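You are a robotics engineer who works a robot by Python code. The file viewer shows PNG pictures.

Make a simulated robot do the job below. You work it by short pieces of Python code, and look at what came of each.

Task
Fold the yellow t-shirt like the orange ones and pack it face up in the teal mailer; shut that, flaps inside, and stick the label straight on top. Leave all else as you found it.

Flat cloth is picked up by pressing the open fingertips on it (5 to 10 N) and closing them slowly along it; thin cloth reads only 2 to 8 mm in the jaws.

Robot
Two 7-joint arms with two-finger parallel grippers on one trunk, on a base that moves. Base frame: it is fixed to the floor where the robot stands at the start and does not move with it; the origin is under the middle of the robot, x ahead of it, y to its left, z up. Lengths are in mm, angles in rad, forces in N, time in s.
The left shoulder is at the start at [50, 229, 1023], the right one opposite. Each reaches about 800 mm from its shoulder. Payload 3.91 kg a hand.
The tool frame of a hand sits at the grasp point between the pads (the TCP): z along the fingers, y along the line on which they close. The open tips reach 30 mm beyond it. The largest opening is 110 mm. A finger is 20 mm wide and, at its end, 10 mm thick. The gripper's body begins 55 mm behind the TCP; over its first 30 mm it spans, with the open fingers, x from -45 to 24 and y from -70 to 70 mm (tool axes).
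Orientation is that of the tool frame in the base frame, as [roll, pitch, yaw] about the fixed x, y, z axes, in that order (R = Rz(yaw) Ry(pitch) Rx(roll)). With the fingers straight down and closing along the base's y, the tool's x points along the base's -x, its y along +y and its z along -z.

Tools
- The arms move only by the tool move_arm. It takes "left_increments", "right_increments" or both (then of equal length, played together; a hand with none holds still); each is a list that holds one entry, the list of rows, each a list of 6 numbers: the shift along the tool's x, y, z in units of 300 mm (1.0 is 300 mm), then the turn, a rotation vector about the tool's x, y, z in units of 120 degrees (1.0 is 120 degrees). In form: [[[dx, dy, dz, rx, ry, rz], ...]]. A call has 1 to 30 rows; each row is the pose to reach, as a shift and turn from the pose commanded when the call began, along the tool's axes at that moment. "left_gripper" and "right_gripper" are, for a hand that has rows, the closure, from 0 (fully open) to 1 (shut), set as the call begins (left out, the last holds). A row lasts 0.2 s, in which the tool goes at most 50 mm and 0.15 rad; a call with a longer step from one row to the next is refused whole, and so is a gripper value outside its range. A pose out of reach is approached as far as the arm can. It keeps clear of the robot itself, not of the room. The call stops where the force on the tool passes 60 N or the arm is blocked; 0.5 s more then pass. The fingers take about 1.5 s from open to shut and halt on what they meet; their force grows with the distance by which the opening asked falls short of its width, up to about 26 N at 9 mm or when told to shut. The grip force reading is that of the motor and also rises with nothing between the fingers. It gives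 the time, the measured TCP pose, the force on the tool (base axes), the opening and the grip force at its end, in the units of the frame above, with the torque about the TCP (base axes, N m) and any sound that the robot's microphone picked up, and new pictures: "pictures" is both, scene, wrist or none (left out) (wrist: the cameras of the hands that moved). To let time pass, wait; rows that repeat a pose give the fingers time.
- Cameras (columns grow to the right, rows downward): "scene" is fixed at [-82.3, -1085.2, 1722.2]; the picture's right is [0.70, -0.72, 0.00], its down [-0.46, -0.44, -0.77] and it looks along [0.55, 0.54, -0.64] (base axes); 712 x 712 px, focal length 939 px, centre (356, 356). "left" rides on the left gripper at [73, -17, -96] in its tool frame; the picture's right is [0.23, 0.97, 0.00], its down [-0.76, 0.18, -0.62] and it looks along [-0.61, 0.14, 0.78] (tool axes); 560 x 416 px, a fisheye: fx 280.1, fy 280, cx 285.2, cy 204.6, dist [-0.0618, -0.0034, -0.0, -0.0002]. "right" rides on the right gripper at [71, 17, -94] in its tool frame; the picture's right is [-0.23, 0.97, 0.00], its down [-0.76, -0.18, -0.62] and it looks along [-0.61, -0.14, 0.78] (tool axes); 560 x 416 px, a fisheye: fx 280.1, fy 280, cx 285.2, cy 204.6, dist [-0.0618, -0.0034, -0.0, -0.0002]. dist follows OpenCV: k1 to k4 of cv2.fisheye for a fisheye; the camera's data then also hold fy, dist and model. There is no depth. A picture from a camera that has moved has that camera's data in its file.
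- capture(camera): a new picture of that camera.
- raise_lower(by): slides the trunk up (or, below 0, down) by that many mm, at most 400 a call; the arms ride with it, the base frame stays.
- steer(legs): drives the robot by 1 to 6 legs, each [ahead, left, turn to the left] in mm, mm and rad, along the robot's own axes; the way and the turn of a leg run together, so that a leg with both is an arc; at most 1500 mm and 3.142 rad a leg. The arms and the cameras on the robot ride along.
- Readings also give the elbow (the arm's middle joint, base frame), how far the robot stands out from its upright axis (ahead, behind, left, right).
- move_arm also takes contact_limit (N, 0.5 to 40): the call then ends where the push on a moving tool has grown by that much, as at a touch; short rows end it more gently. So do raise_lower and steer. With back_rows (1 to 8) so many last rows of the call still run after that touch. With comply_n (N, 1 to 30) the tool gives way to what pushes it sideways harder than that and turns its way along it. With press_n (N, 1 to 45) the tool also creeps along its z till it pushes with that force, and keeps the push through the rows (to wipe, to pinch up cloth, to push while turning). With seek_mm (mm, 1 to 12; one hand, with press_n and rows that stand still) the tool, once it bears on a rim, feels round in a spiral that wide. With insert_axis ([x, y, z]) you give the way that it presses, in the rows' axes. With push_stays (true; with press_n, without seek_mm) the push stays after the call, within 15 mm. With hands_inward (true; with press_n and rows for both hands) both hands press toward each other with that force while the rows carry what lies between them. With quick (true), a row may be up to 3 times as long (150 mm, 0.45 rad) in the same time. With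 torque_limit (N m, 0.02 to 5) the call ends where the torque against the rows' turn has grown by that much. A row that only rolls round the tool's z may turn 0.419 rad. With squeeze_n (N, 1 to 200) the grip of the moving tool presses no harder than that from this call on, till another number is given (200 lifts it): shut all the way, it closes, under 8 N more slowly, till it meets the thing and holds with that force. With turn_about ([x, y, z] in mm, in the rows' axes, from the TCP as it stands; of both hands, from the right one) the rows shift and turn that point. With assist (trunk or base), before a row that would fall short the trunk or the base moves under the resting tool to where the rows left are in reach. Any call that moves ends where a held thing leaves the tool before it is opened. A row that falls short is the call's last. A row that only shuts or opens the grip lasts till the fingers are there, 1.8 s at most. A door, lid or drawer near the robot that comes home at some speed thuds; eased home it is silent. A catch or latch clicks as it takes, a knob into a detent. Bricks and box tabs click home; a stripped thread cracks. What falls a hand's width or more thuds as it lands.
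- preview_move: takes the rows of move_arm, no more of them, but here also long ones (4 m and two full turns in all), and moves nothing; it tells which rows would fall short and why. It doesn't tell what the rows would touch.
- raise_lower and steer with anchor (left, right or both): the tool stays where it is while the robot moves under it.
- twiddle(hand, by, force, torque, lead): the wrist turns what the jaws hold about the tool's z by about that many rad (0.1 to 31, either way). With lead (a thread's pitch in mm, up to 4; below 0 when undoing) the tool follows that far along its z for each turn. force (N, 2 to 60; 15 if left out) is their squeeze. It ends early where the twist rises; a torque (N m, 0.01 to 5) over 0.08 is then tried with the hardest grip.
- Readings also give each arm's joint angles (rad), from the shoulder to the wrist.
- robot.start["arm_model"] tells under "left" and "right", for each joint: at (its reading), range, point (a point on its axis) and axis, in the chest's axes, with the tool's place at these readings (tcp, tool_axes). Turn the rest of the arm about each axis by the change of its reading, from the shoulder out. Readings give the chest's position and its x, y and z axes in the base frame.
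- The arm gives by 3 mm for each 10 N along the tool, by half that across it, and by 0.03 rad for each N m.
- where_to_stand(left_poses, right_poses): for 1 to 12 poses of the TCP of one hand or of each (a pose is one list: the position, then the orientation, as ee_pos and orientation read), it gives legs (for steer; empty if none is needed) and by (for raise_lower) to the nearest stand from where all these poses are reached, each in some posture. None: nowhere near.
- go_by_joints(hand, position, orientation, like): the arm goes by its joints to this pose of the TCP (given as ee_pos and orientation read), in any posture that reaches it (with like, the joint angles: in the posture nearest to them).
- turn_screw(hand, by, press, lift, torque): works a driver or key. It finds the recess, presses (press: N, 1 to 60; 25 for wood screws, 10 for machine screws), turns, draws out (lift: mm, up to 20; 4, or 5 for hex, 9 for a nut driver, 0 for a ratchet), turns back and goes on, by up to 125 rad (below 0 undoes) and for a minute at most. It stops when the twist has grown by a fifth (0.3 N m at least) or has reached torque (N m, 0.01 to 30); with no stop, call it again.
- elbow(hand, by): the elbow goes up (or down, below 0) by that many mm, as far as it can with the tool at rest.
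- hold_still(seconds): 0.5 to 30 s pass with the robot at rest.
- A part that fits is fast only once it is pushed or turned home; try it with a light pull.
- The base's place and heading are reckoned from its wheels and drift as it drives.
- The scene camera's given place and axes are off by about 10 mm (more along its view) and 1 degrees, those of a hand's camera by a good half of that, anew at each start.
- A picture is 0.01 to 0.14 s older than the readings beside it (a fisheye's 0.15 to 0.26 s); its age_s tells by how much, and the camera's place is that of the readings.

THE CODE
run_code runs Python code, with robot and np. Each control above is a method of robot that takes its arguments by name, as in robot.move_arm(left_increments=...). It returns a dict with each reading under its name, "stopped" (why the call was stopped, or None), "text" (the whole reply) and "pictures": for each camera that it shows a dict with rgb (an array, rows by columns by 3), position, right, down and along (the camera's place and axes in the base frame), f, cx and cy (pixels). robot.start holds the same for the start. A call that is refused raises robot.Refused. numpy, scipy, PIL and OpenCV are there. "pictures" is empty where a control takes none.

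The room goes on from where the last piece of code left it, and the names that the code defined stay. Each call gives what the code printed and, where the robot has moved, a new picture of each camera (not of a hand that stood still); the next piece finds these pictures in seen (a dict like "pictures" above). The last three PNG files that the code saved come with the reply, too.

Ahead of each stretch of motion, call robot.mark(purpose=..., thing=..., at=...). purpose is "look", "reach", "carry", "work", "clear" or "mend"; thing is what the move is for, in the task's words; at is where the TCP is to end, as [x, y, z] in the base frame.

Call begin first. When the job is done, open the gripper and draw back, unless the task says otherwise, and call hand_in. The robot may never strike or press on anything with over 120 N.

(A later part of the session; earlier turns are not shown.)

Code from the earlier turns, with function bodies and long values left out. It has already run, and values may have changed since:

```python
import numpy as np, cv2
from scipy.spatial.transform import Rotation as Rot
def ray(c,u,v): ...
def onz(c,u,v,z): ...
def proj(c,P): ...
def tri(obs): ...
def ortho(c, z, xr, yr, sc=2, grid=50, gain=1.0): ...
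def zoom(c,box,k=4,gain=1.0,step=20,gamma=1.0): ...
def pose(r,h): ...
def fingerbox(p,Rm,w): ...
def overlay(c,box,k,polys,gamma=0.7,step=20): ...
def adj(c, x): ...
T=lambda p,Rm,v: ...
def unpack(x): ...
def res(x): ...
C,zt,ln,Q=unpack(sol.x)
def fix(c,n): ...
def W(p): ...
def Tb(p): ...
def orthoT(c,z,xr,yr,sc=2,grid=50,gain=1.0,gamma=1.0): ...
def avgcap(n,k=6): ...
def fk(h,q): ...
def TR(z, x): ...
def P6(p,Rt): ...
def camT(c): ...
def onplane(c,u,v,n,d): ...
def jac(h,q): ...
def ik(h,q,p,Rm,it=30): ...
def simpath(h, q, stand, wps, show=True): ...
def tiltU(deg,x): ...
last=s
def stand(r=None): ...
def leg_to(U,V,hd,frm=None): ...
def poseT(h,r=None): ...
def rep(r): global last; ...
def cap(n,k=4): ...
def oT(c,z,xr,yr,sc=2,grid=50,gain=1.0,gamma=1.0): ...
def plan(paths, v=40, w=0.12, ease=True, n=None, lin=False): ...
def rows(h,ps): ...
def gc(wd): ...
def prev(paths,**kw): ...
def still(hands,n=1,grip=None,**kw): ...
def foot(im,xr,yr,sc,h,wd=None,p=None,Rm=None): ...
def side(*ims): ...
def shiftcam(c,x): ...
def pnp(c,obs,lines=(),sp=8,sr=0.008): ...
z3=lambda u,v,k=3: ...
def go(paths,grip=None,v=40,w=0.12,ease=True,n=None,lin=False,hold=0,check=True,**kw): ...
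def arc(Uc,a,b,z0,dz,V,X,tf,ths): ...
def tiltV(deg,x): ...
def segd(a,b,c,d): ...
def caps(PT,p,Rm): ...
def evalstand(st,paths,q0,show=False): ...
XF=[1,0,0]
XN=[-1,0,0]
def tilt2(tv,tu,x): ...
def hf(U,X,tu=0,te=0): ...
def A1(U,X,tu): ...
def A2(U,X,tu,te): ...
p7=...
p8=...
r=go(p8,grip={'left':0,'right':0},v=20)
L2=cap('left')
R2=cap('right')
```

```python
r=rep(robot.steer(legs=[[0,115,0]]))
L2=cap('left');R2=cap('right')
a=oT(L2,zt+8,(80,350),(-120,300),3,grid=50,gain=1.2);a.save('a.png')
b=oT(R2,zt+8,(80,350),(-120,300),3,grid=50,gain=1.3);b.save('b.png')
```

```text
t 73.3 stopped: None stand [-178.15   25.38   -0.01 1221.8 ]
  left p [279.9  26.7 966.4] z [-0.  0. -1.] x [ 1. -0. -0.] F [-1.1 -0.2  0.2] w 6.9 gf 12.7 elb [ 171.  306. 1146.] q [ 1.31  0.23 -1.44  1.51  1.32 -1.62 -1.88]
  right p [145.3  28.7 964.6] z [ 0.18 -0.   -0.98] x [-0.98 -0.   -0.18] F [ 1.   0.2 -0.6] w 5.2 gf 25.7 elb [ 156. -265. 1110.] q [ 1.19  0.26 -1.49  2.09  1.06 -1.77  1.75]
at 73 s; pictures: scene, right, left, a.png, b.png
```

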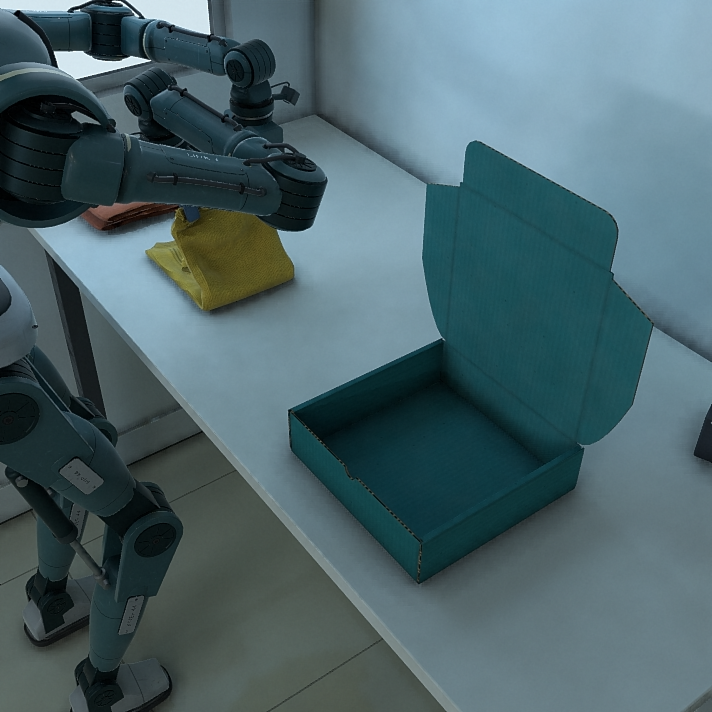

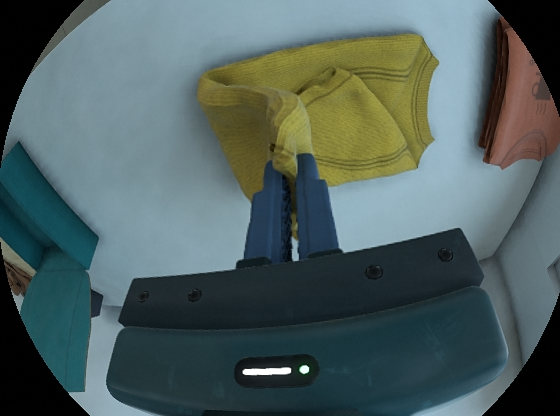

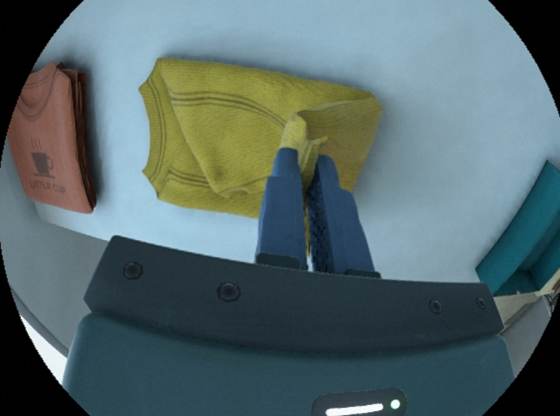

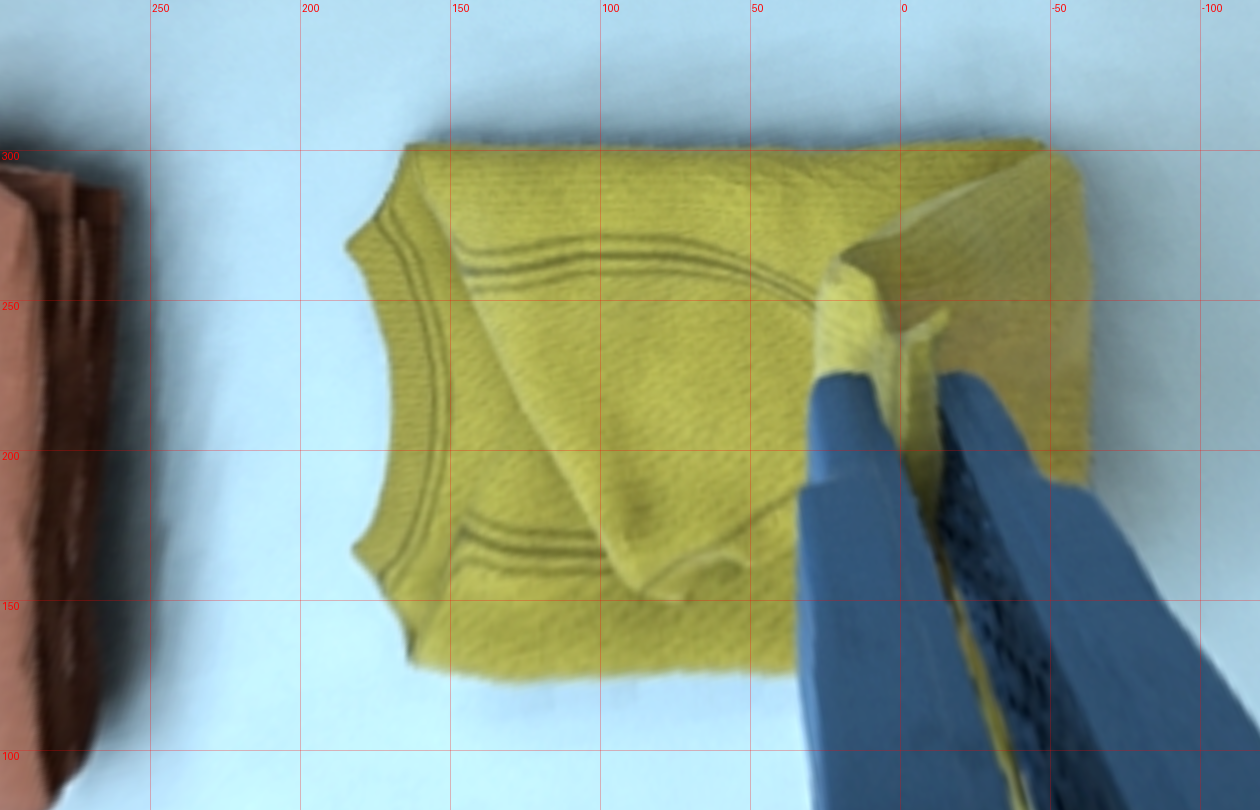

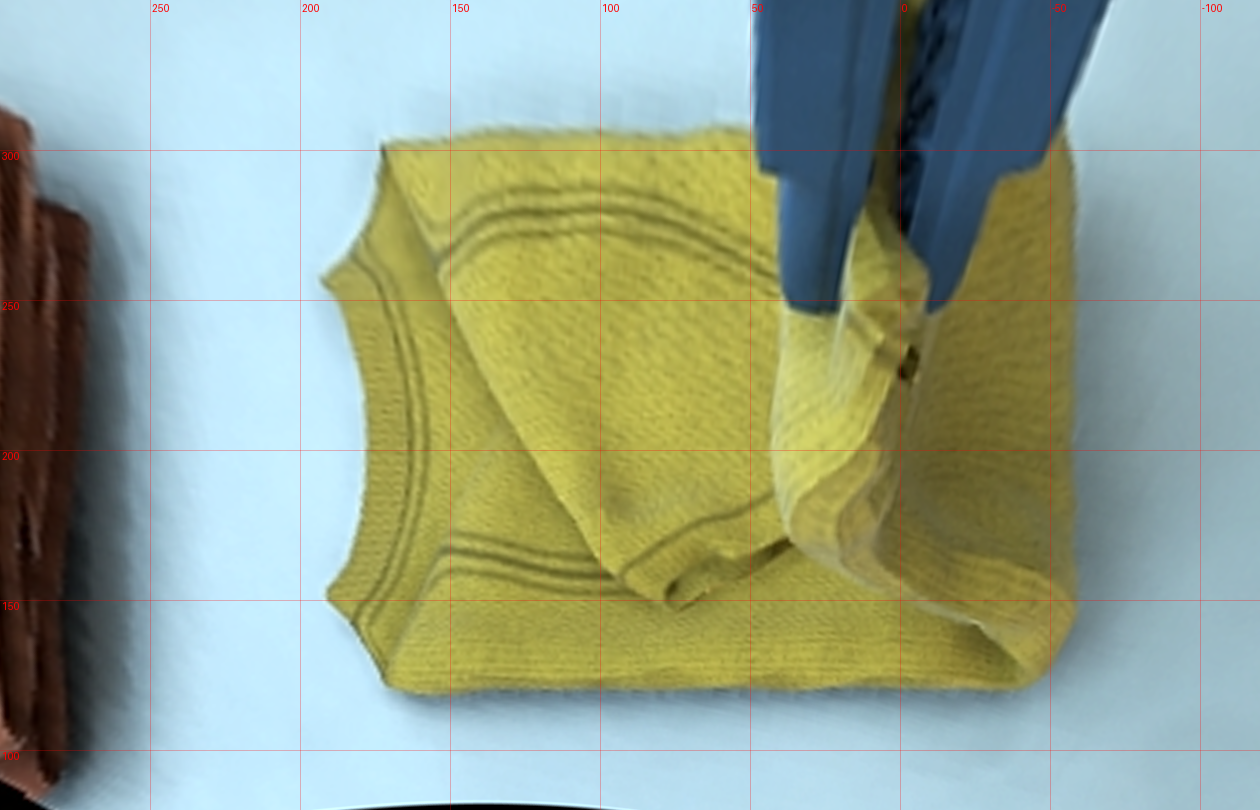

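```python
def tipw(U,V,z,Rm): return (np.array([U,V,z],float)-30*Rm[:,2],Rm)
arcp=[(72,957,-4),(116,910,-10),(141,862,-16),(149,834,-20)]
p9={'left':[tipw(280,V,z,tilt2(t,0,XF)) for V,z,t in arcp],'right':[tipw(151,V+5,z,tilt2(t,tu,XN)) for (V,z,t),tu in zip(arcp,(11,10,9,8))]}
print(evalstand(stand(),p9,{h:last[h+'_joint angles'] for h in p7},True))
r=go(p9,v=16)
L2=cap('left');R2=cap('right')
a=oT(L2,zt+12,(80,350),(-120,300),3,grid=50,gain=1.2);a.save('a.png')
b=oT(R2,zt+12,(80,350),(-120,300),3,grid=50,gain=1.3);b.save('b.png')
```

```text
l [280.  74. 987.] e 0.0 [ 1.31  0.42 -1.38  1.66  1.37 -1.61 -1.93] elb [ 156.  360. 1151.]
l [280. 121. 940.] e 0.0 [ 1.19  0.6  -1.37  1.71  1.34 -1.44 -2.06] elb [ 124.  411. 1126.]
l [280. 149. 891.] e 0.0 [ 1.07  0.7  -1.36  1.68  1.34 -1.26 -2.21] elb [  95.  437. 1105.]
l [280. 159. 862.] e 0.1 [ 1.    0.73 -1.35  1.64  1.37 -1.16 -2.31] elb [  82.  444. 1093.]
r [145.  79. 986.] e 0.0 [ 1.26  0.05 -1.49  1.92  1.12 -1.85  1.78] elb [ 167. -200. 1127.]
r [146. 126. 939.] e 0.0 [ 1.21 -0.15 -1.59  1.63  1.08 -1.83  1.73] elb [ 155. -139. 1114.]
r [146. 154. 891.] e 0.0 [ 1.14 -0.31 -1.69  1.35  1.05 -1.8   1.65] elb [ 134.  -93. 1099.]
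r [147. 164. 862.] e 0.2 [ 1.09 -0.39 -1.73  1.16  1.02 -1.78  1.59] elb [ 116.  -68. 1089.]
{'err': np.float64(0.2), 'mg': np.float64(0.01), 'arms': 33, 'body': 211, 'vmax': 494}
t 77.9 stopped: None stand [-178.13   25.79   -0.01 1221.5 ]
  left p [279.8 159.7 862. ] z [-0.   -0.34 -0.94] x [ 1.  0. -0.] F [0.  0.  0.1] w 6.5 gf 11.9 elb [  82.  445. 1090.] q [ 0.99  0.72 -1.34  1.64  1.36 -1.17 -2.3 ]
  right p [147.6 165.  862.7] z [ 0.13 -0.34 -0.93] x [-0.99 -0.05 -0.12] F [ 0.2  0.1 -0.6] w 5.0 gf 26.1 elb [ 129.  -62. 1115.] q [ 1.19 -0.41 -1.84  1.17  1.19 -1.7   1.63]
  extra {"left joints allow a turn about the tool's z of": [0.698, -5.411], "right joints allow a turn about the tool's z of": [1.396, -4.538]}
at 78 s; pictures: scene, right, left, a.png, b.png
```

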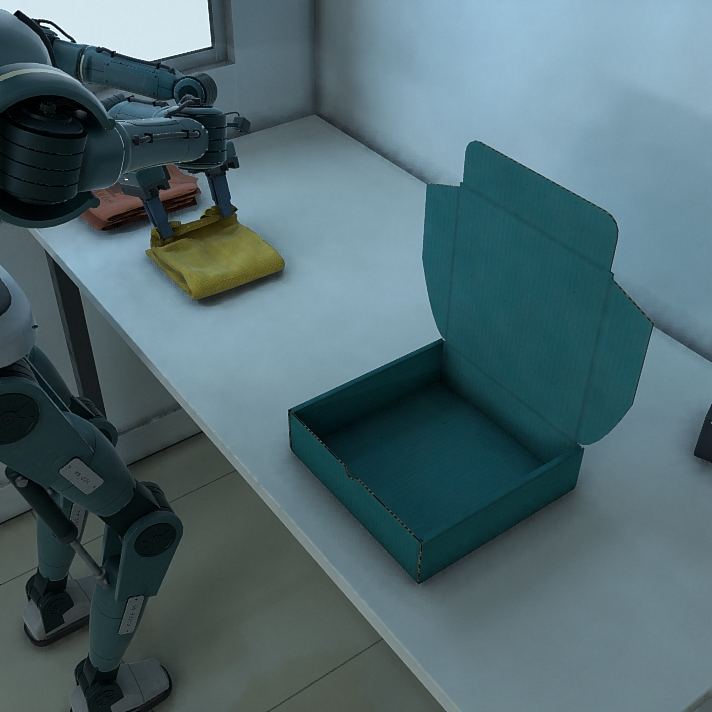

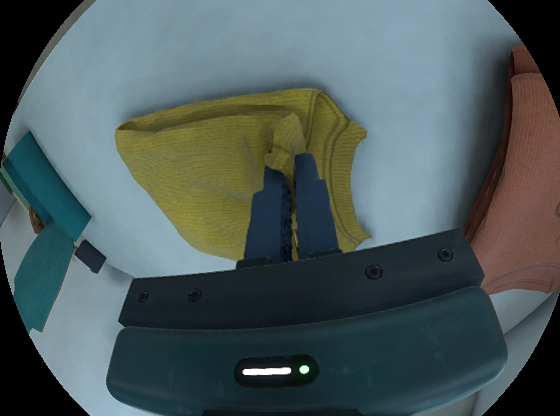

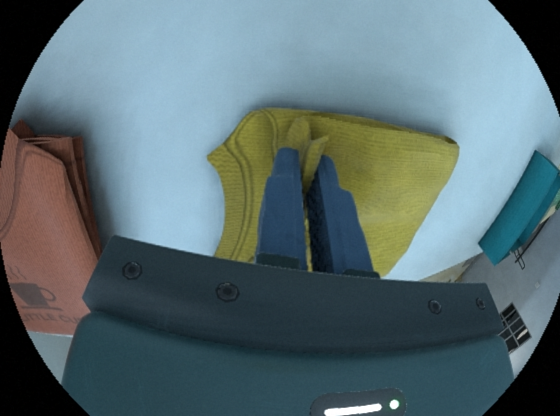

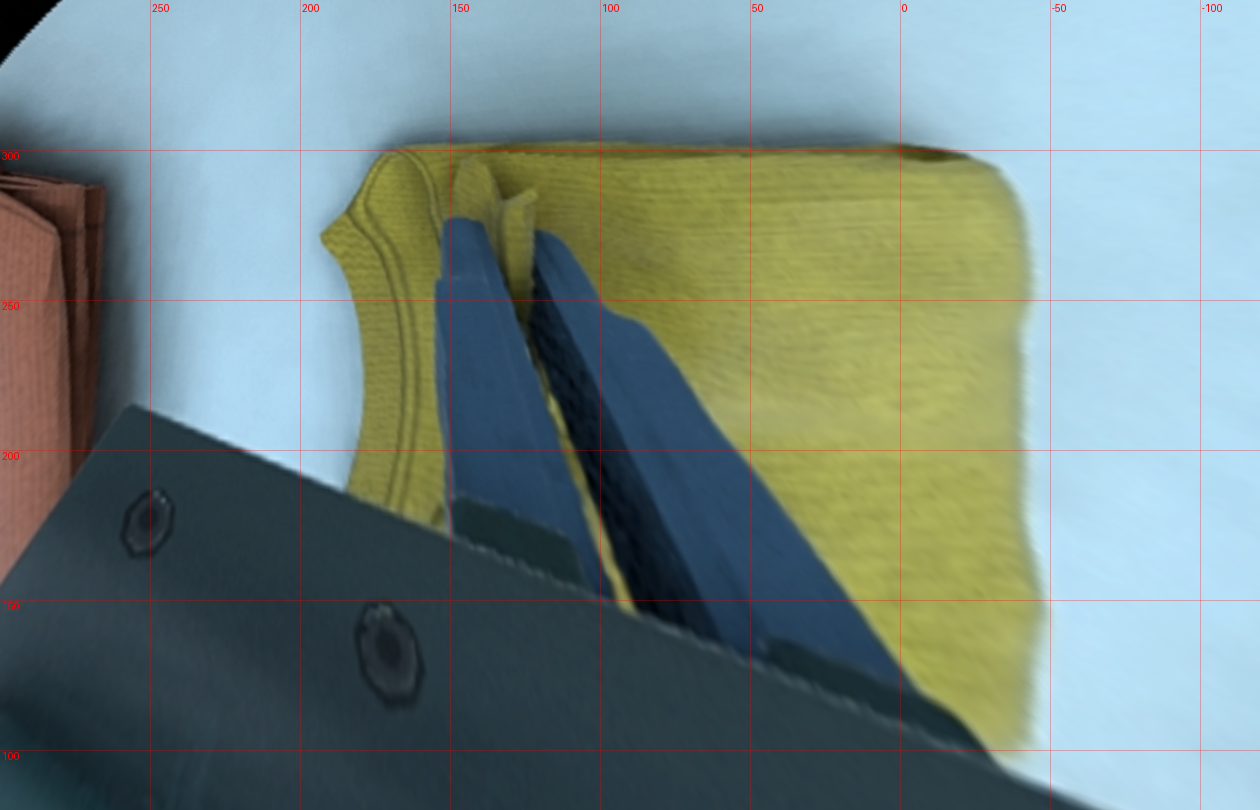

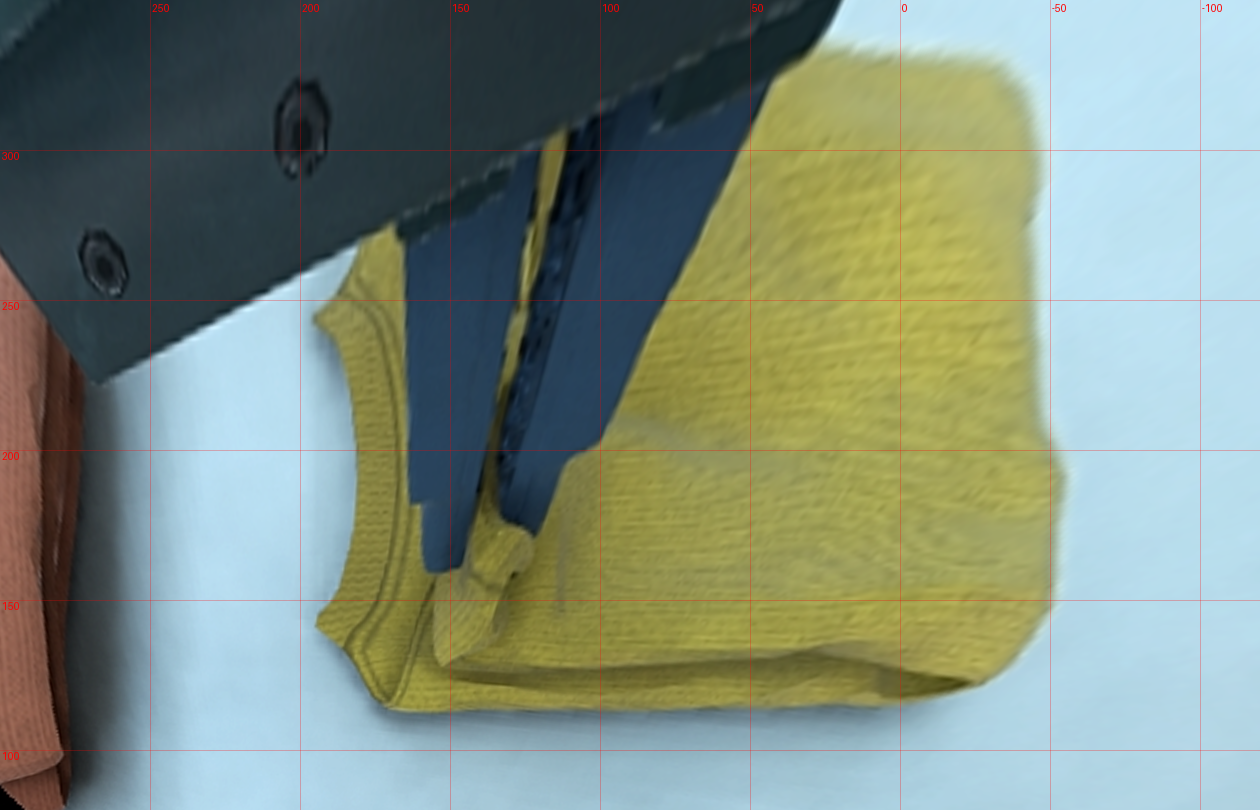

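```python
S2=cap('scene')
oT(S2,zt+12,(80,350),(-120,300),3,grid=50,gain=1.2).save('a.png')
print(tri([(S2,284,262),(L2,457,146)]))
robot.mark(purpose='clear',thing='yellow t-shirt',at=list(W([214,200,875])))
arcp=[(154,833,-18),(178,832,-10),(203,842,-3)]
p10={'left':[tipw(280,V,z,tilt2(t,0,XF)) for V,z,t in arcp],'right':[tipw(151,V+4,z,tilt2(t,8,XN)) for (V,z,t) in arcp]}
print(evalstand(stand(),p10,{h:last[h+'_joint angles'] for h in p7},True)); prev(p10,v=7)
```

```text
(array([299.194, -19.137, 813.769]), [array([-1.4,  0.5]), array([ 1.9, -1.6])])
l [280. 163. 862.] e 0.0 [ 1.    0.72 -1.35  1.64  1.34 -1.19 -2.29] elb [  83.  443. 1092.]
l [280. 183. 862.] e 0.1 [ 1.04  0.72 -1.39  1.65  1.27 -1.29 -2.23] elb [  89.  442. 1100.]
l [280. 205. 872.] e 0.1 [ 1.09  0.73 -1.43  1.67  1.23 -1.39 -2.2 ] elb [  93.  444. 1111.]
r [147. 167. 861.] e 0.0 [ 1.18 -0.4  -1.82  1.18  1.16 -1.68  1.64] elb [ 127.  -67. 1110.]
r [147. 187. 861.] e 0.1 [ 1.2  -0.38 -1.82  1.23  1.15 -1.55  1.67] elb [ 131.  -73. 1114.]
r [147. 209. 872.] e 0.1 [ 1.2  -0.36 -1.78  1.26  1.13 -1.47  1.7 ] elb [ 134.  -77. 1116.]
{'err': np.float64(0.1), 'mg': np.float64(0.0), 'arms': 34, 'body': 262, 'vmax': 494}
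rows 9
every row is in reach
at 81 s; pictures: scene, a.png
```

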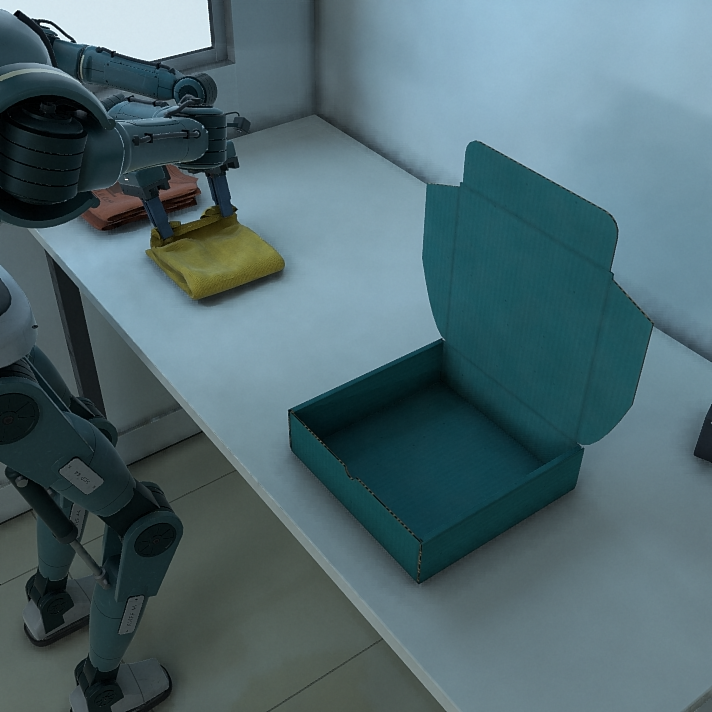

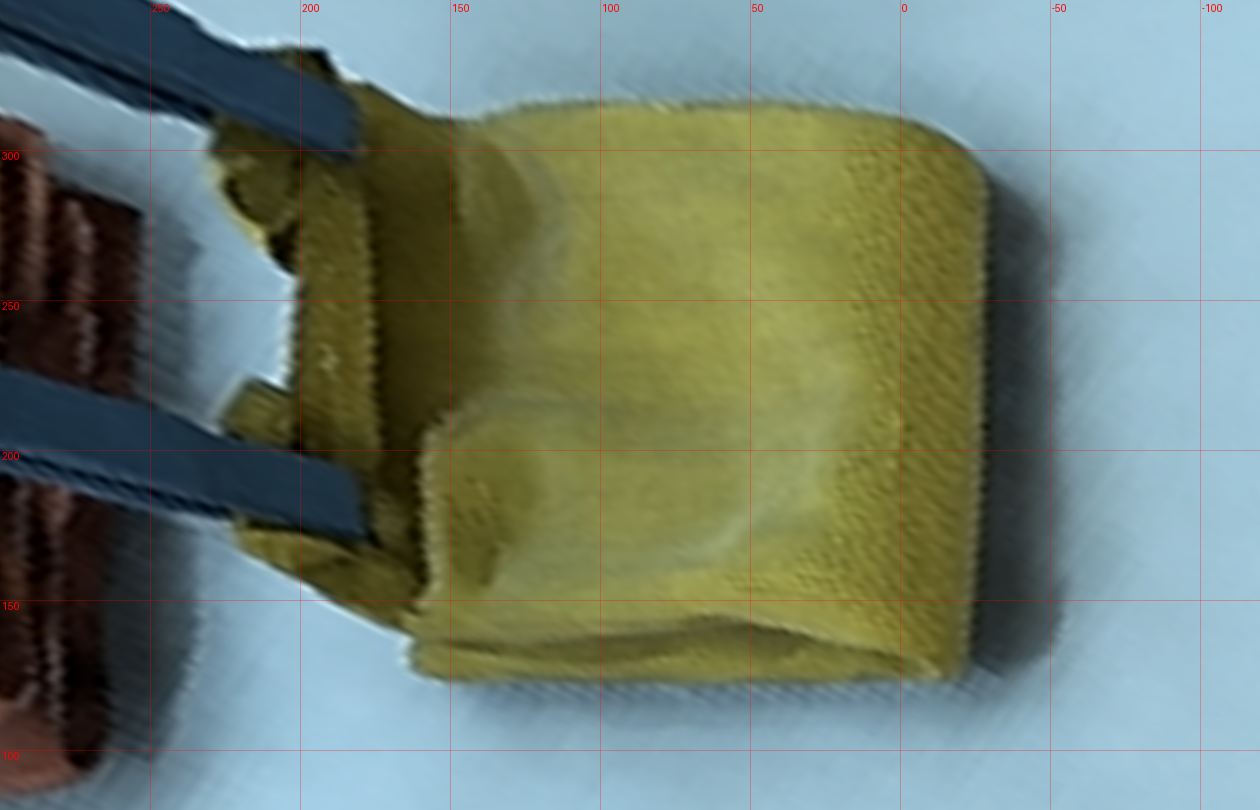

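```python
r=go(p10,grip={'left':22,'right':22},v=6)
L2=cap('left');R2=cap('right');S2=cap('scene')
side(zoom(L2,(60,20,500,280),2,step=0),zoom(R2,(50,20,500,280),2,step=0,gamma=.8)).save('a.png')
zoom(S2,(120,170,310,320),6,step=0,gamma=.8).save('b.png')
```

```text
t 85.8 stopped: None stand [-178.13   25.79   -0.01 1221.5 ]
  left p [280.4 204.4 871.9] z [ 0.   -0.06 -1.  ] x [ 1.  0. -0.] F [0.1 0.  0. ] w 21.6 gf 0.0 elb [  92.  445. 1109.] q [ 1.08  0.72 -1.42  1.67  1.23 -1.39 -2.2 ]
  right p [147.3 208.  871.4] z [ 0.14 -0.05 -0.99] x [-0.99 -0.   -0.14] F [-0.1  0.4 -0.7] w 22.1 gf 0.0 elb [ 135.  -78. 1109.] q [ 1.18 -0.35 -1.75  1.27  1.09 -1.5   1.7 ]
  extra {"left joints allow a turn about the tool's z of": [0.873, -5.585], "right joints allow a turn about the tool's z of": [1.396, -4.712]}
at 86 s; pictures: scene, right, left, a.png, b.png
```

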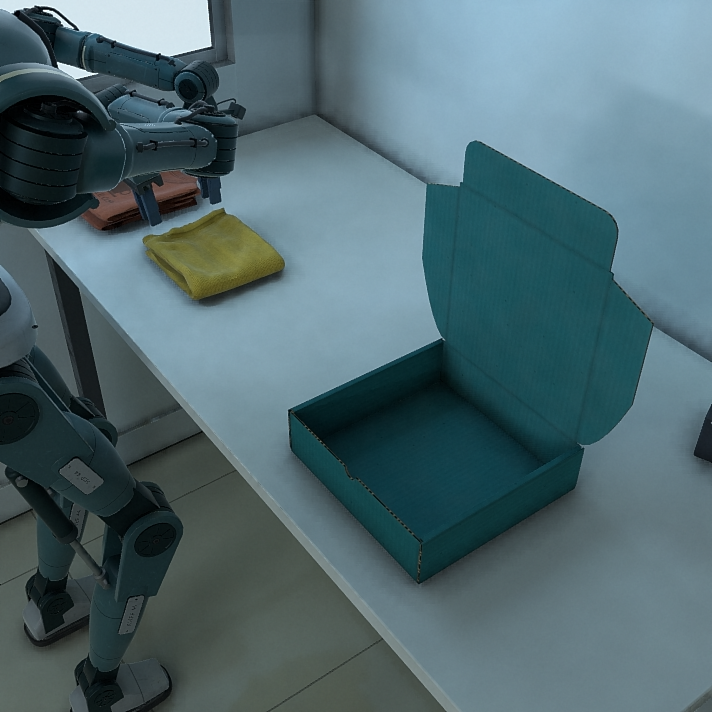

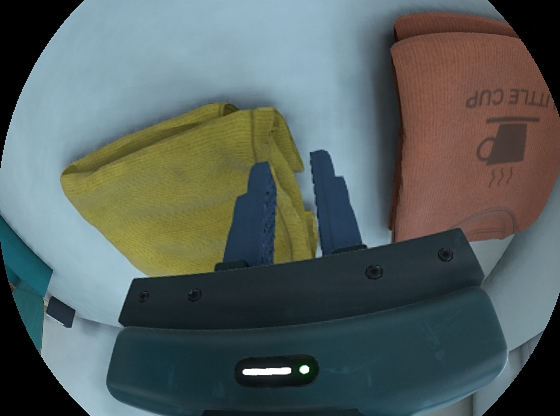

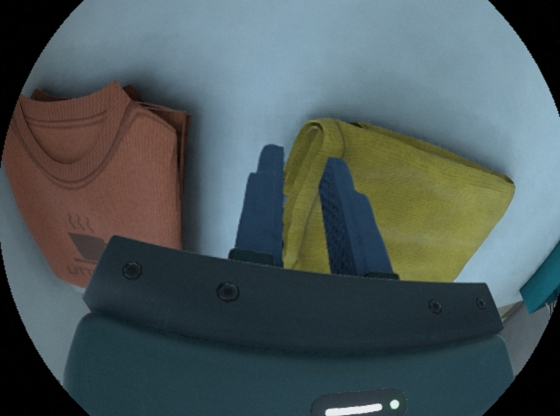

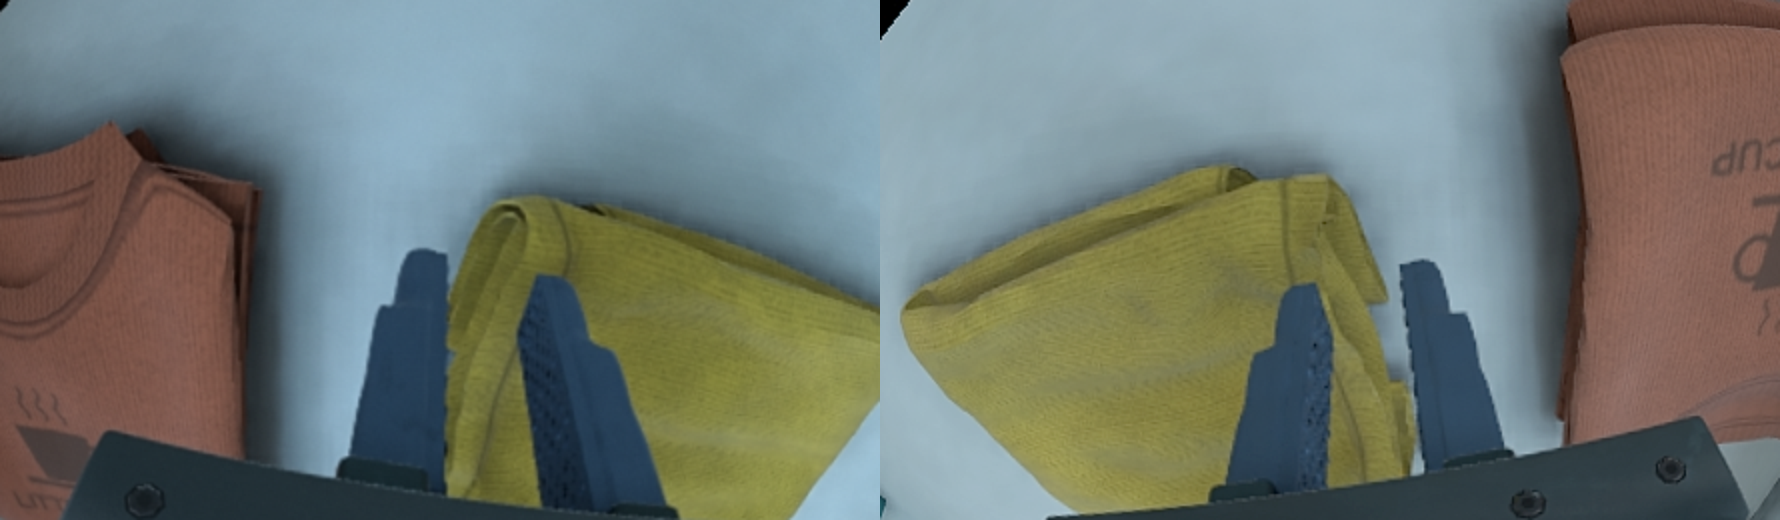

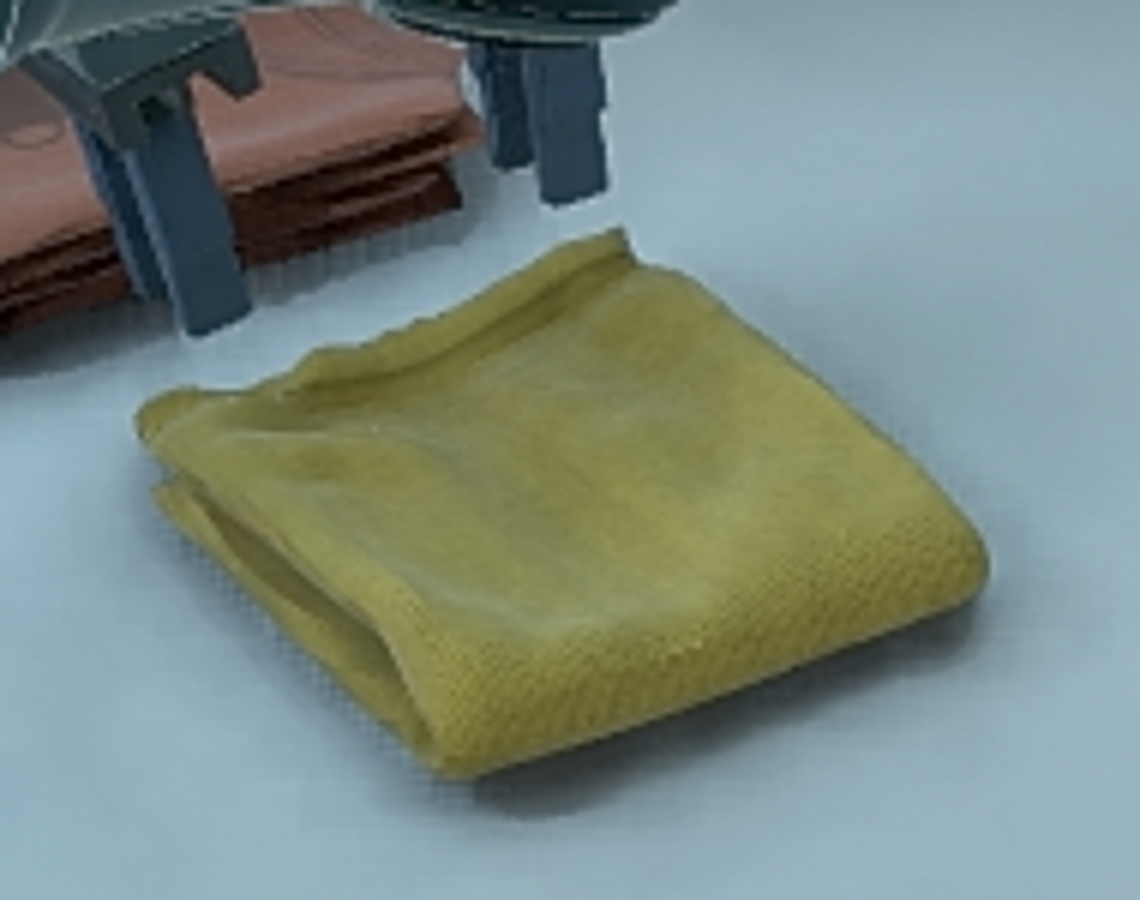

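```python
robot.mark(purpose='reach',thing='yellow t-shirt',at=list(W([214,-16,833])))
p11={'left':[([280,160,905],tilt2(0,0,XF)),([279,20,905],tilt2(6,0,XF)),([278,-14,878],tilt2(8,0,XF))],
'right':[([146,165,905],tilt2(0,8,XN)),([147,24,905],tilt2(6,5,XN)),([147,-10,878],tilt2(8,3,XN))]}
print(evalstand(stand(),p11,{h:last[h+'_joint angles'] for h in p7},True))
r=go(p11,grip={'left':46,'right':46},v=35)
L2=cap('left');R2=cap('right')
a=foot(oT(L2,zt+14,(90,340),(-80,220),3,grid=20),(90,340),(-80,220),3,'left')
b=foot(oT(R2,zt+14,(90,340),(-80,220),3,grid=20),(90,340),(-80,220),3,'right')
side(a,b).save('a.png')
```

```text
l [280 160 905] e 0.0 [ 1.16  0.6  -1.42  1.68  1.23 -1.52 -2.07] elb [ 119.  413. 1117.]
l [279  20 905] e 0.0 [ 1.21  0.14 -1.49  1.38  1.18 -1.63 -1.91] elb [ 163.  277. 1113.]
l [278 -14 878] e 0.2 [ 1.18  0.   -1.53  1.21  1.14 -1.6  -1.91] elb [ 160.  234. 1104.]
r [146 165 905] e 0.0 [ 1.26 -0.17 -1.71  1.56  1.12 -1.51  1.77] elb [ 157. -131. 1125.]
r [147  24 905] e 0.0 [ 1.26  0.35 -1.72  2.03  1.1  -1.39  1.73] elb [ 153. -293. 1129.]
r [147 -10 878] e 0.2 [ 1.22  0.49 -1.75  2.05  1.06 -1.28  1.64] elb [ 134. -332. 1120.]
{'err': np.float64(0.2), 'mg': np.float64(0.23), 'arms': 45, 'body': 214, 'vmax': 463}
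t 88.0 stopped: None stand [-178.13   25.79   -0.01 1221.  ]
  left p [276.1 -13.1 876.9] z [ 0.    0.14 -0.99] x [ 1. -0.  0.] F [-0.1  0.4  0.1] w 45.6 gf 0.0 elb [ 161.  235. 1103.] q [ 1.18  0.   -1.54  1.22  1.14 -1.6  -1.91]
  right p [147.2  -9.7 878.3] z [ 0.05  0.14 -0.99] x [-1.    0.01 -0.05] F [ 0.2  0.4 -0.5] w 46.0 gf 0.1 elb [ 134. -334. 1115.] q [ 1.2   0.49 -1.74  2.06  1.06 -1.3   1.64]
  extra {"left joints allow a turn about the tool's z of": [1.047, -5.411], "right joints allow a turn about the tool's z of": [2.094, -5.061]}
at 88 s; pictures: scene, right, left, a.png
```

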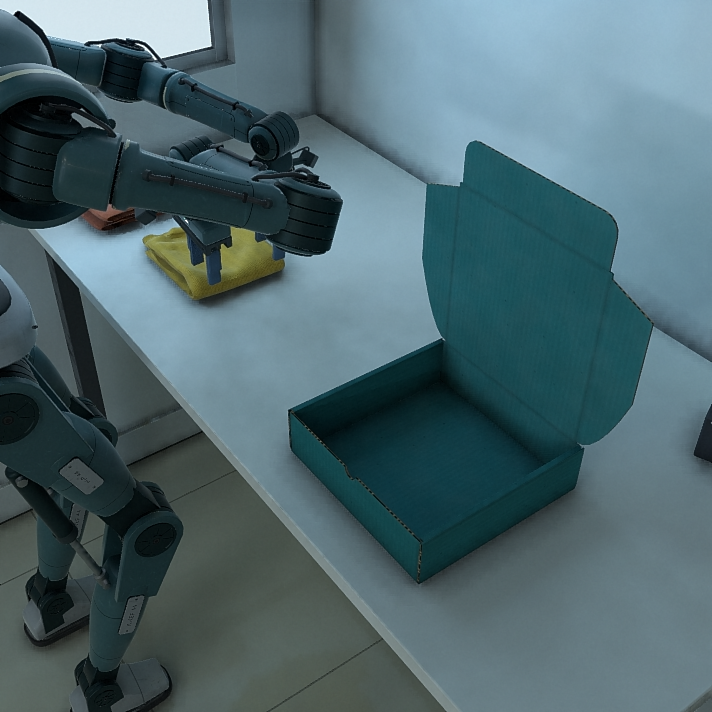

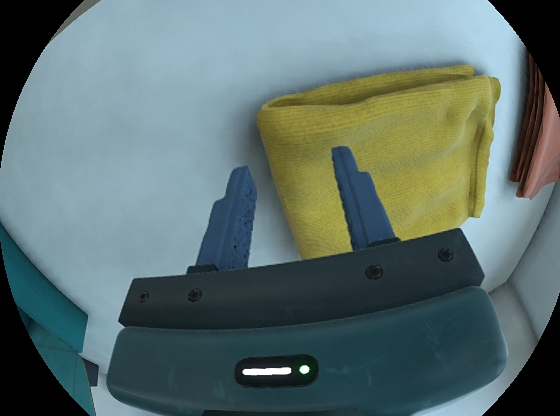

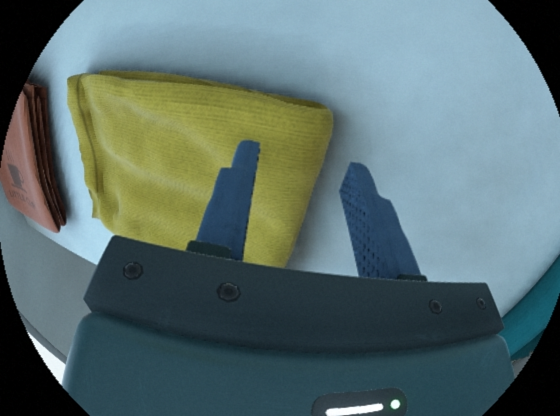

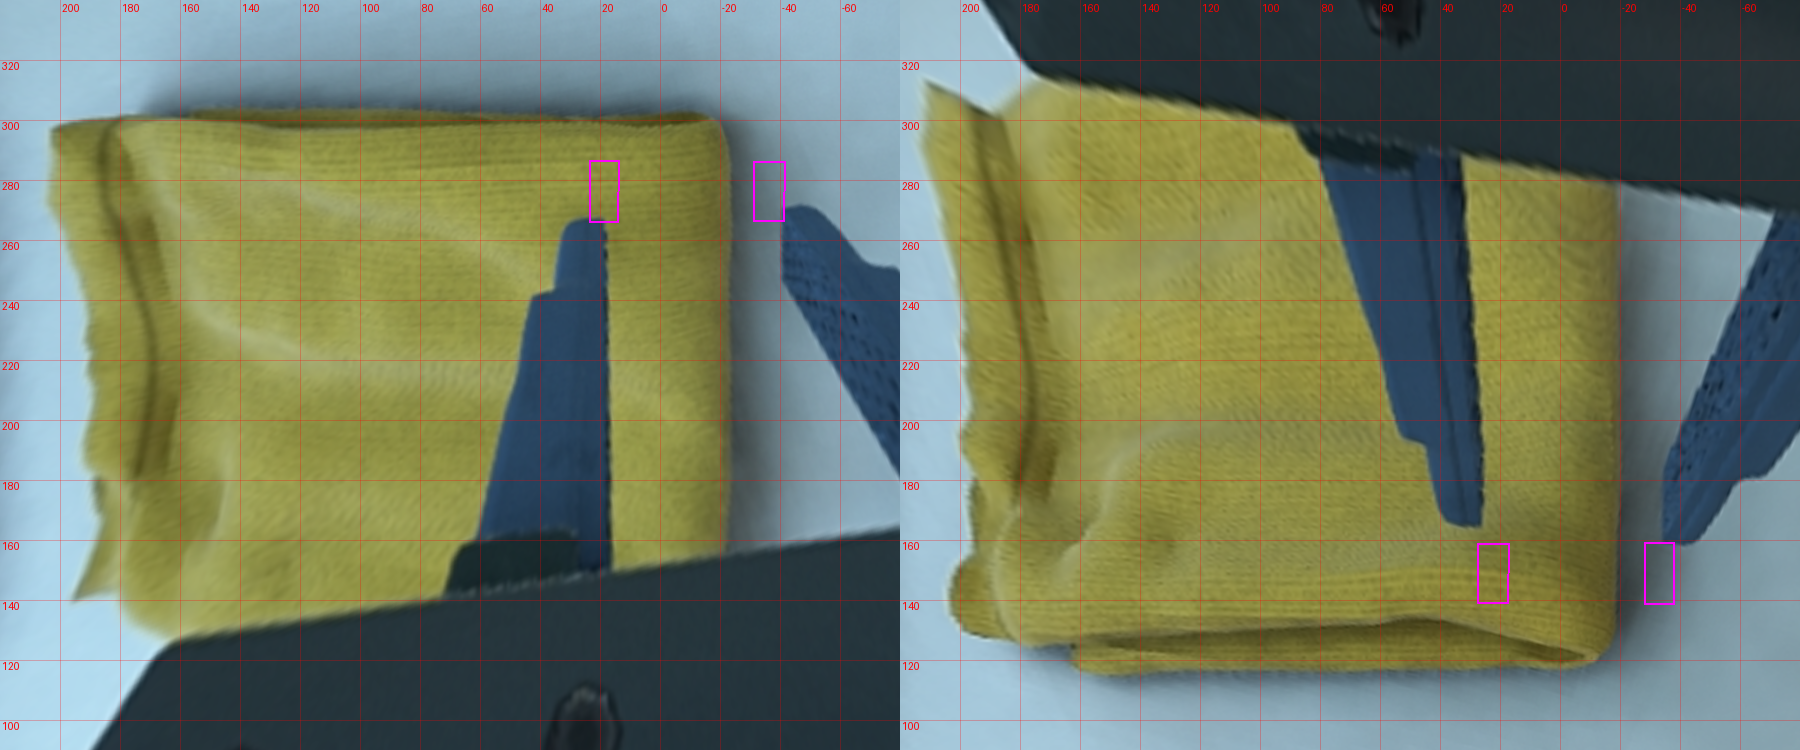

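```python
r=go({'left':[([276,-15,839],tilt2(8,0,XF))],'right':[([149,-12,839],tilt2(8,3,XN))]},v=14)
r=still(['left','right'],n=6,press_n=9)
for h in('left','right'): print(h,pose(r,h)[1].T@np.array(r[h+'_ft_torque']))
L2=cap('left');R2=cap('right')
side(zoom(L2,(150,60,450,280),3,step=0),zoom(R2,(150,60,450,280),3,step=0,gamma=.8)).save('a.png')
```

```text
t 89.3 stopped: None stand [-178.13   25.79   -0.01 1221.1 ]
  left p [276.4 -15.4 839.3] z [ 0.    0.14 -0.99] x [ 1. -0.  0.] F [-0.1  0.2  0.6] w 45.8 gf 0.5 elb [ 153.  227. 1087.] q [ 1.12 -0.03 -1.57  1.13  1.1  -1.53 -1.94]
  right p [149.3 -12.5 839.5] z [ 0.05  0.14 -0.99] x [-1.    0.01 -0.05] F [-0.1  0.4 -0.1] w 46.2 gf 0.5 elb [ 127. -332. 1096.] q [ 1.13  0.49 -1.77  1.98  0.98 -1.24  1.61]
  extra {"left joints allow a turn about the tool's z of": [1.047, -5.411], "right joints allow a turn about the tool's z of": [2.269, -5.061]}
t 90.9 stopped: None stand [-178.11   25.69   -0.01 1221.1 ]
  left p [276.6 -14.9 831.6] z [ 0.    0.15 -0.99] x [1. 0. 0.] F [-0.9  0.4  9. ] w 45.6 gf 0.2 elb [ 151.  223. 1084.] q [ 1.11 -0.04 -1.58  1.11  1.09 -1.52 -1.94]
  right p [149.8 -11.  833.5] z [ 0.05  0.14 -0.99] x [-1.    0.01 -0.05] F [ 0.2 -2.2  8.6] w 46.0 gf 0.0 elb [ 125. -329. 1092.] q [ 1.11  0.48 -1.78  1.96  0.97 -1.22  1.6 ]
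  extra {'left_mean force': [-0.41, -0.15, 4.16], 'right_mean force': [-0.26, -1.23, 5.44], "left joints allow a turn about the tool's z of": [1.047, -5.411], "right joints allow a turn about the tool's z of": [2.269, -5.061]}
left [ 0.175 -0.04   0.027]
right [ 0.022  0.006 -0.   ]
at 91 s; pictures: scene, right, left, a.png
```

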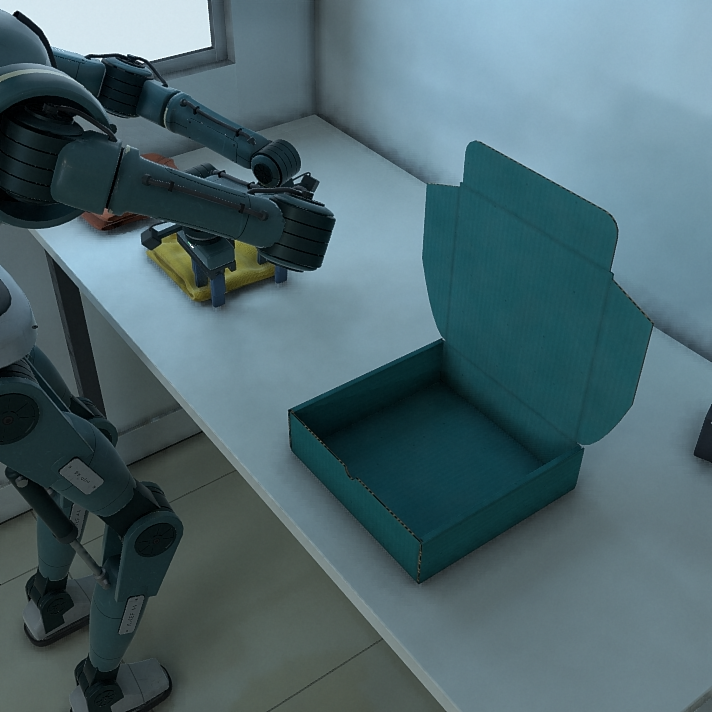

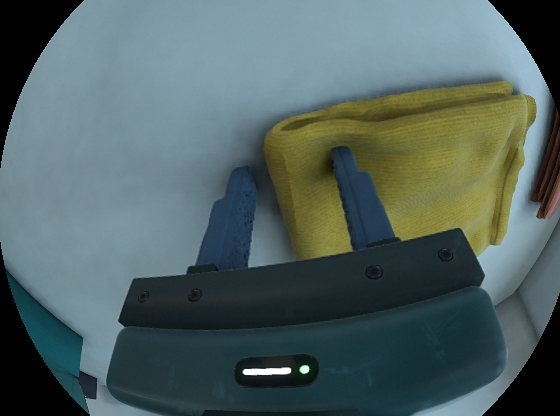

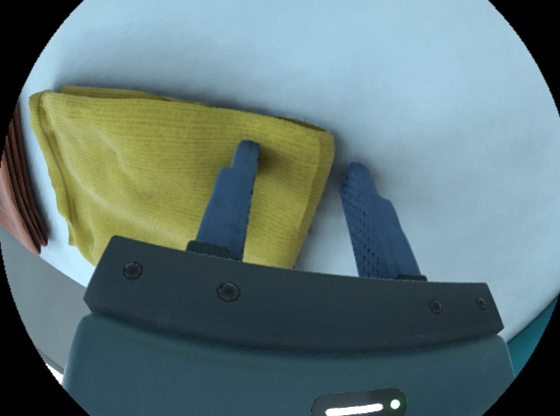

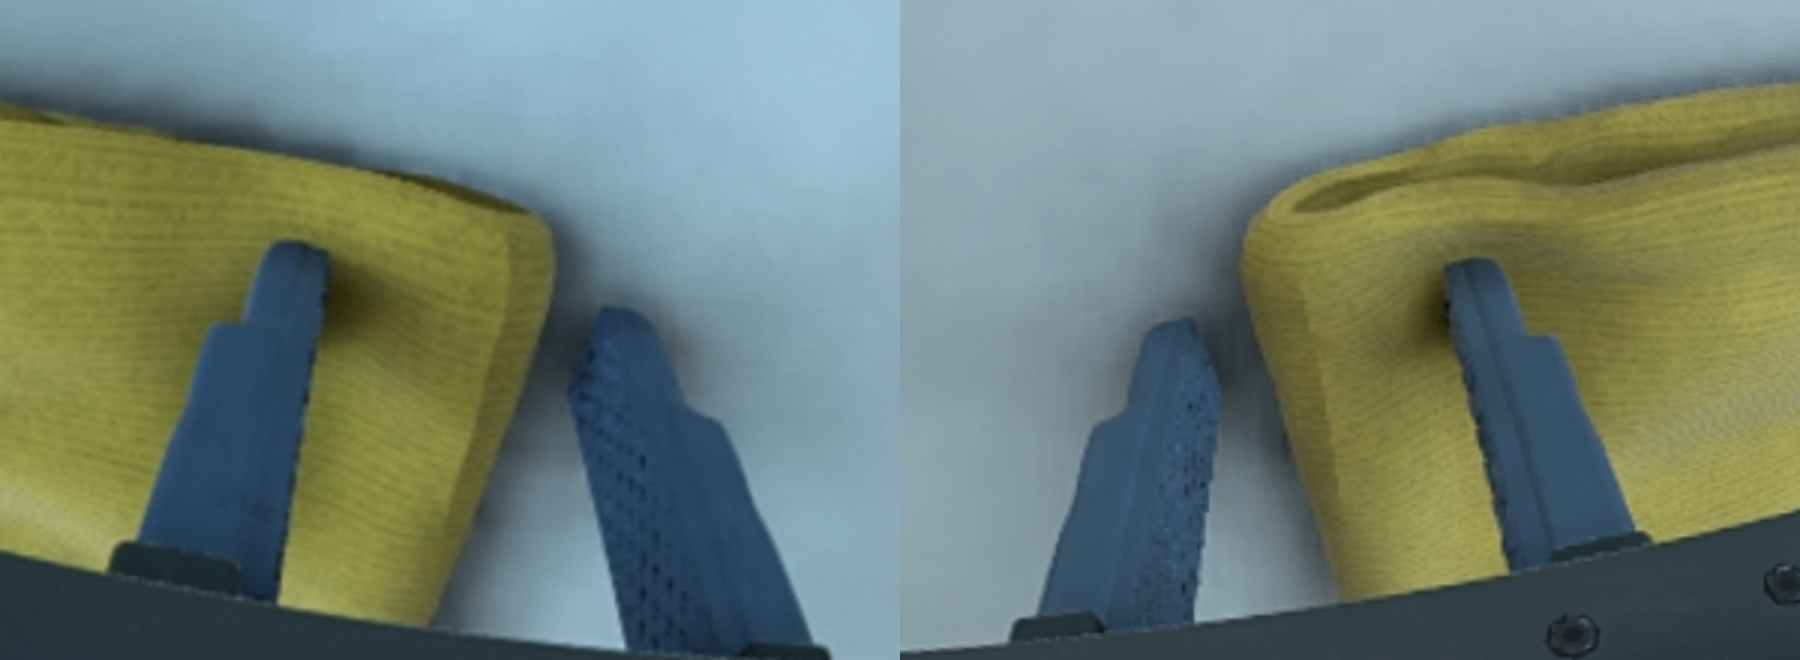

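```python
r=still(['left','right'],n=4,grip={'left':0,'right':0},press_n=9)
L2=cap('left');R2=cap('right')
side(zoom(L2,(150,60,450,280),3,step=0),zoom(R2,(150,60,450,280),3,step=0,gamma=.8)).save('a.png')
def pairp(c,phi,tl,out=(0,3),half=64):
    # c: mid TCP; phi: turn of the pair (0: left hand far); tl: tilt toward the face side(+)/hem side(-)
    Rz=Rot.from_euler('z',phi,degrees=True).as_matrix()
    return {'left':(np.array(c)+Rz@[half,0,0],Rz@tilt2(-tl,-out[0],XF)),'right':(np.array(c)+Rz@[-half,0,0],Rz@tilt2(-tl,out[1],XN))}
def pairpath(lst): 
    ps=[pairp(*a) for a in lst]; return {h:[p[h] for p in ps] for h in('left','right')}
p12=pairpath([([213,-10,870],0,-6),([213,30,960],0,-2,(0,8)),([213,90,1050],5,0,(0,8)),([205,70,1100],45,15,(2,5)),([200,26,1135],90,30,(3,3))])
print(evalstand(stand(),p12,{h:last[h+'_joint angles'] for h in p7},True)); prev(p12,v=25,w=.1)
```

```text
t 94.1 stopped: None stand [-178.13   25.79   -0.01 1221.  ]
  left p [276.5 -14.9 834.3] z [ 0.01  0.15 -0.99] x [ 1. -0.  0.] F [-0.8  1.4  9.2] w 8.4 gf 23.3 elb [ 152.  223. 1084.] q [ 1.11 -0.04 -1.57  1.12  1.09 -1.52 -1.94]
  right p [150.1 -10.6 837.2] z [ 0.06  0.14 -0.99] x [-1.    0.01 -0.06] F [ 0.8 -1.1  9.2] w 7.8 gf 24.1 elb [ 127. -330. 1093.] q [ 1.12  0.48 -1.77  1.97  0.97 -1.23  1.6 ]
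  extra {'left_mean force': [-0.44, 1.43, 9.4], 'right_mean force': [0.12, -1.56, 11.55], "left joints allow a turn about the tool's z of": [1.047, -5.411], "right joints allow a turn about the tool's z of": [2.269, -5.061]}
l [277. -10. 870.] e 0.1 [ 1.16  0.03 -1.52  1.24  1.13 -1.57 -1.92] elb [ 158.  244. 1097.]
l [277.  30. 960.] e 0.0 [ 1.26  0.22 -1.4   1.51  1.25 -1.69 -1.89] elb [ 167.  302. 1131.]
l [ 277.   96. 1050.] e 0.0 [ 1.37  0.42 -1.26  1.69  1.41 -1.82 -1.83] elb [ 159.  363. 1169.]
l [ 250.  115. 1100.] e 0.0 [ 1.32  0.61 -1.06  1.99  1.42 -1.74 -1.07] elb [ 132.  416. 1165.]
l [ 200.   90. 1135.] e 0.0 [ 1.46  0.47 -1.16  2.28  1.17 -1.95  0.05] elb [ 158.  376. 1197.]
r [149. -10. 870.] e 0.1 [ 1.18  0.46 -1.74  2.02  1.05 -1.33  1.63] elb [ 134. -326. 1110.]
r [149.  30. 960.] e 0.0 [ 1.34  0.29 -1.62  2.07  1.18 -1.57  1.78] elb [ 165. -274. 1152.]
r [ 149.   84. 1050.] e 0.0 [ 1.5   0.08 -1.46  1.93  1.4  -1.72  1.73] elb [ 181. -211. 1202.]
r [ 160.   25. 1100.] e 0.0 [ 1.67  0.19 -1.44  2.03  1.52 -1.84  1.02] elb [ 177. -244. 1254.]
r [ 200.  -38. 1135.] e 0.0 [ 1.72  0.52 -1.41  2.27  1.3  -1.7   0.12] elb [ 145. -343. 1267.]
{'err': np.float64(0.1), 'mg': np.float64(0.06), 'arms': 44, 'body': 211, 'vmax': 466}
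rows 28
every row is in reach
at 94 s; pictures: scene, right, left, a.png
```

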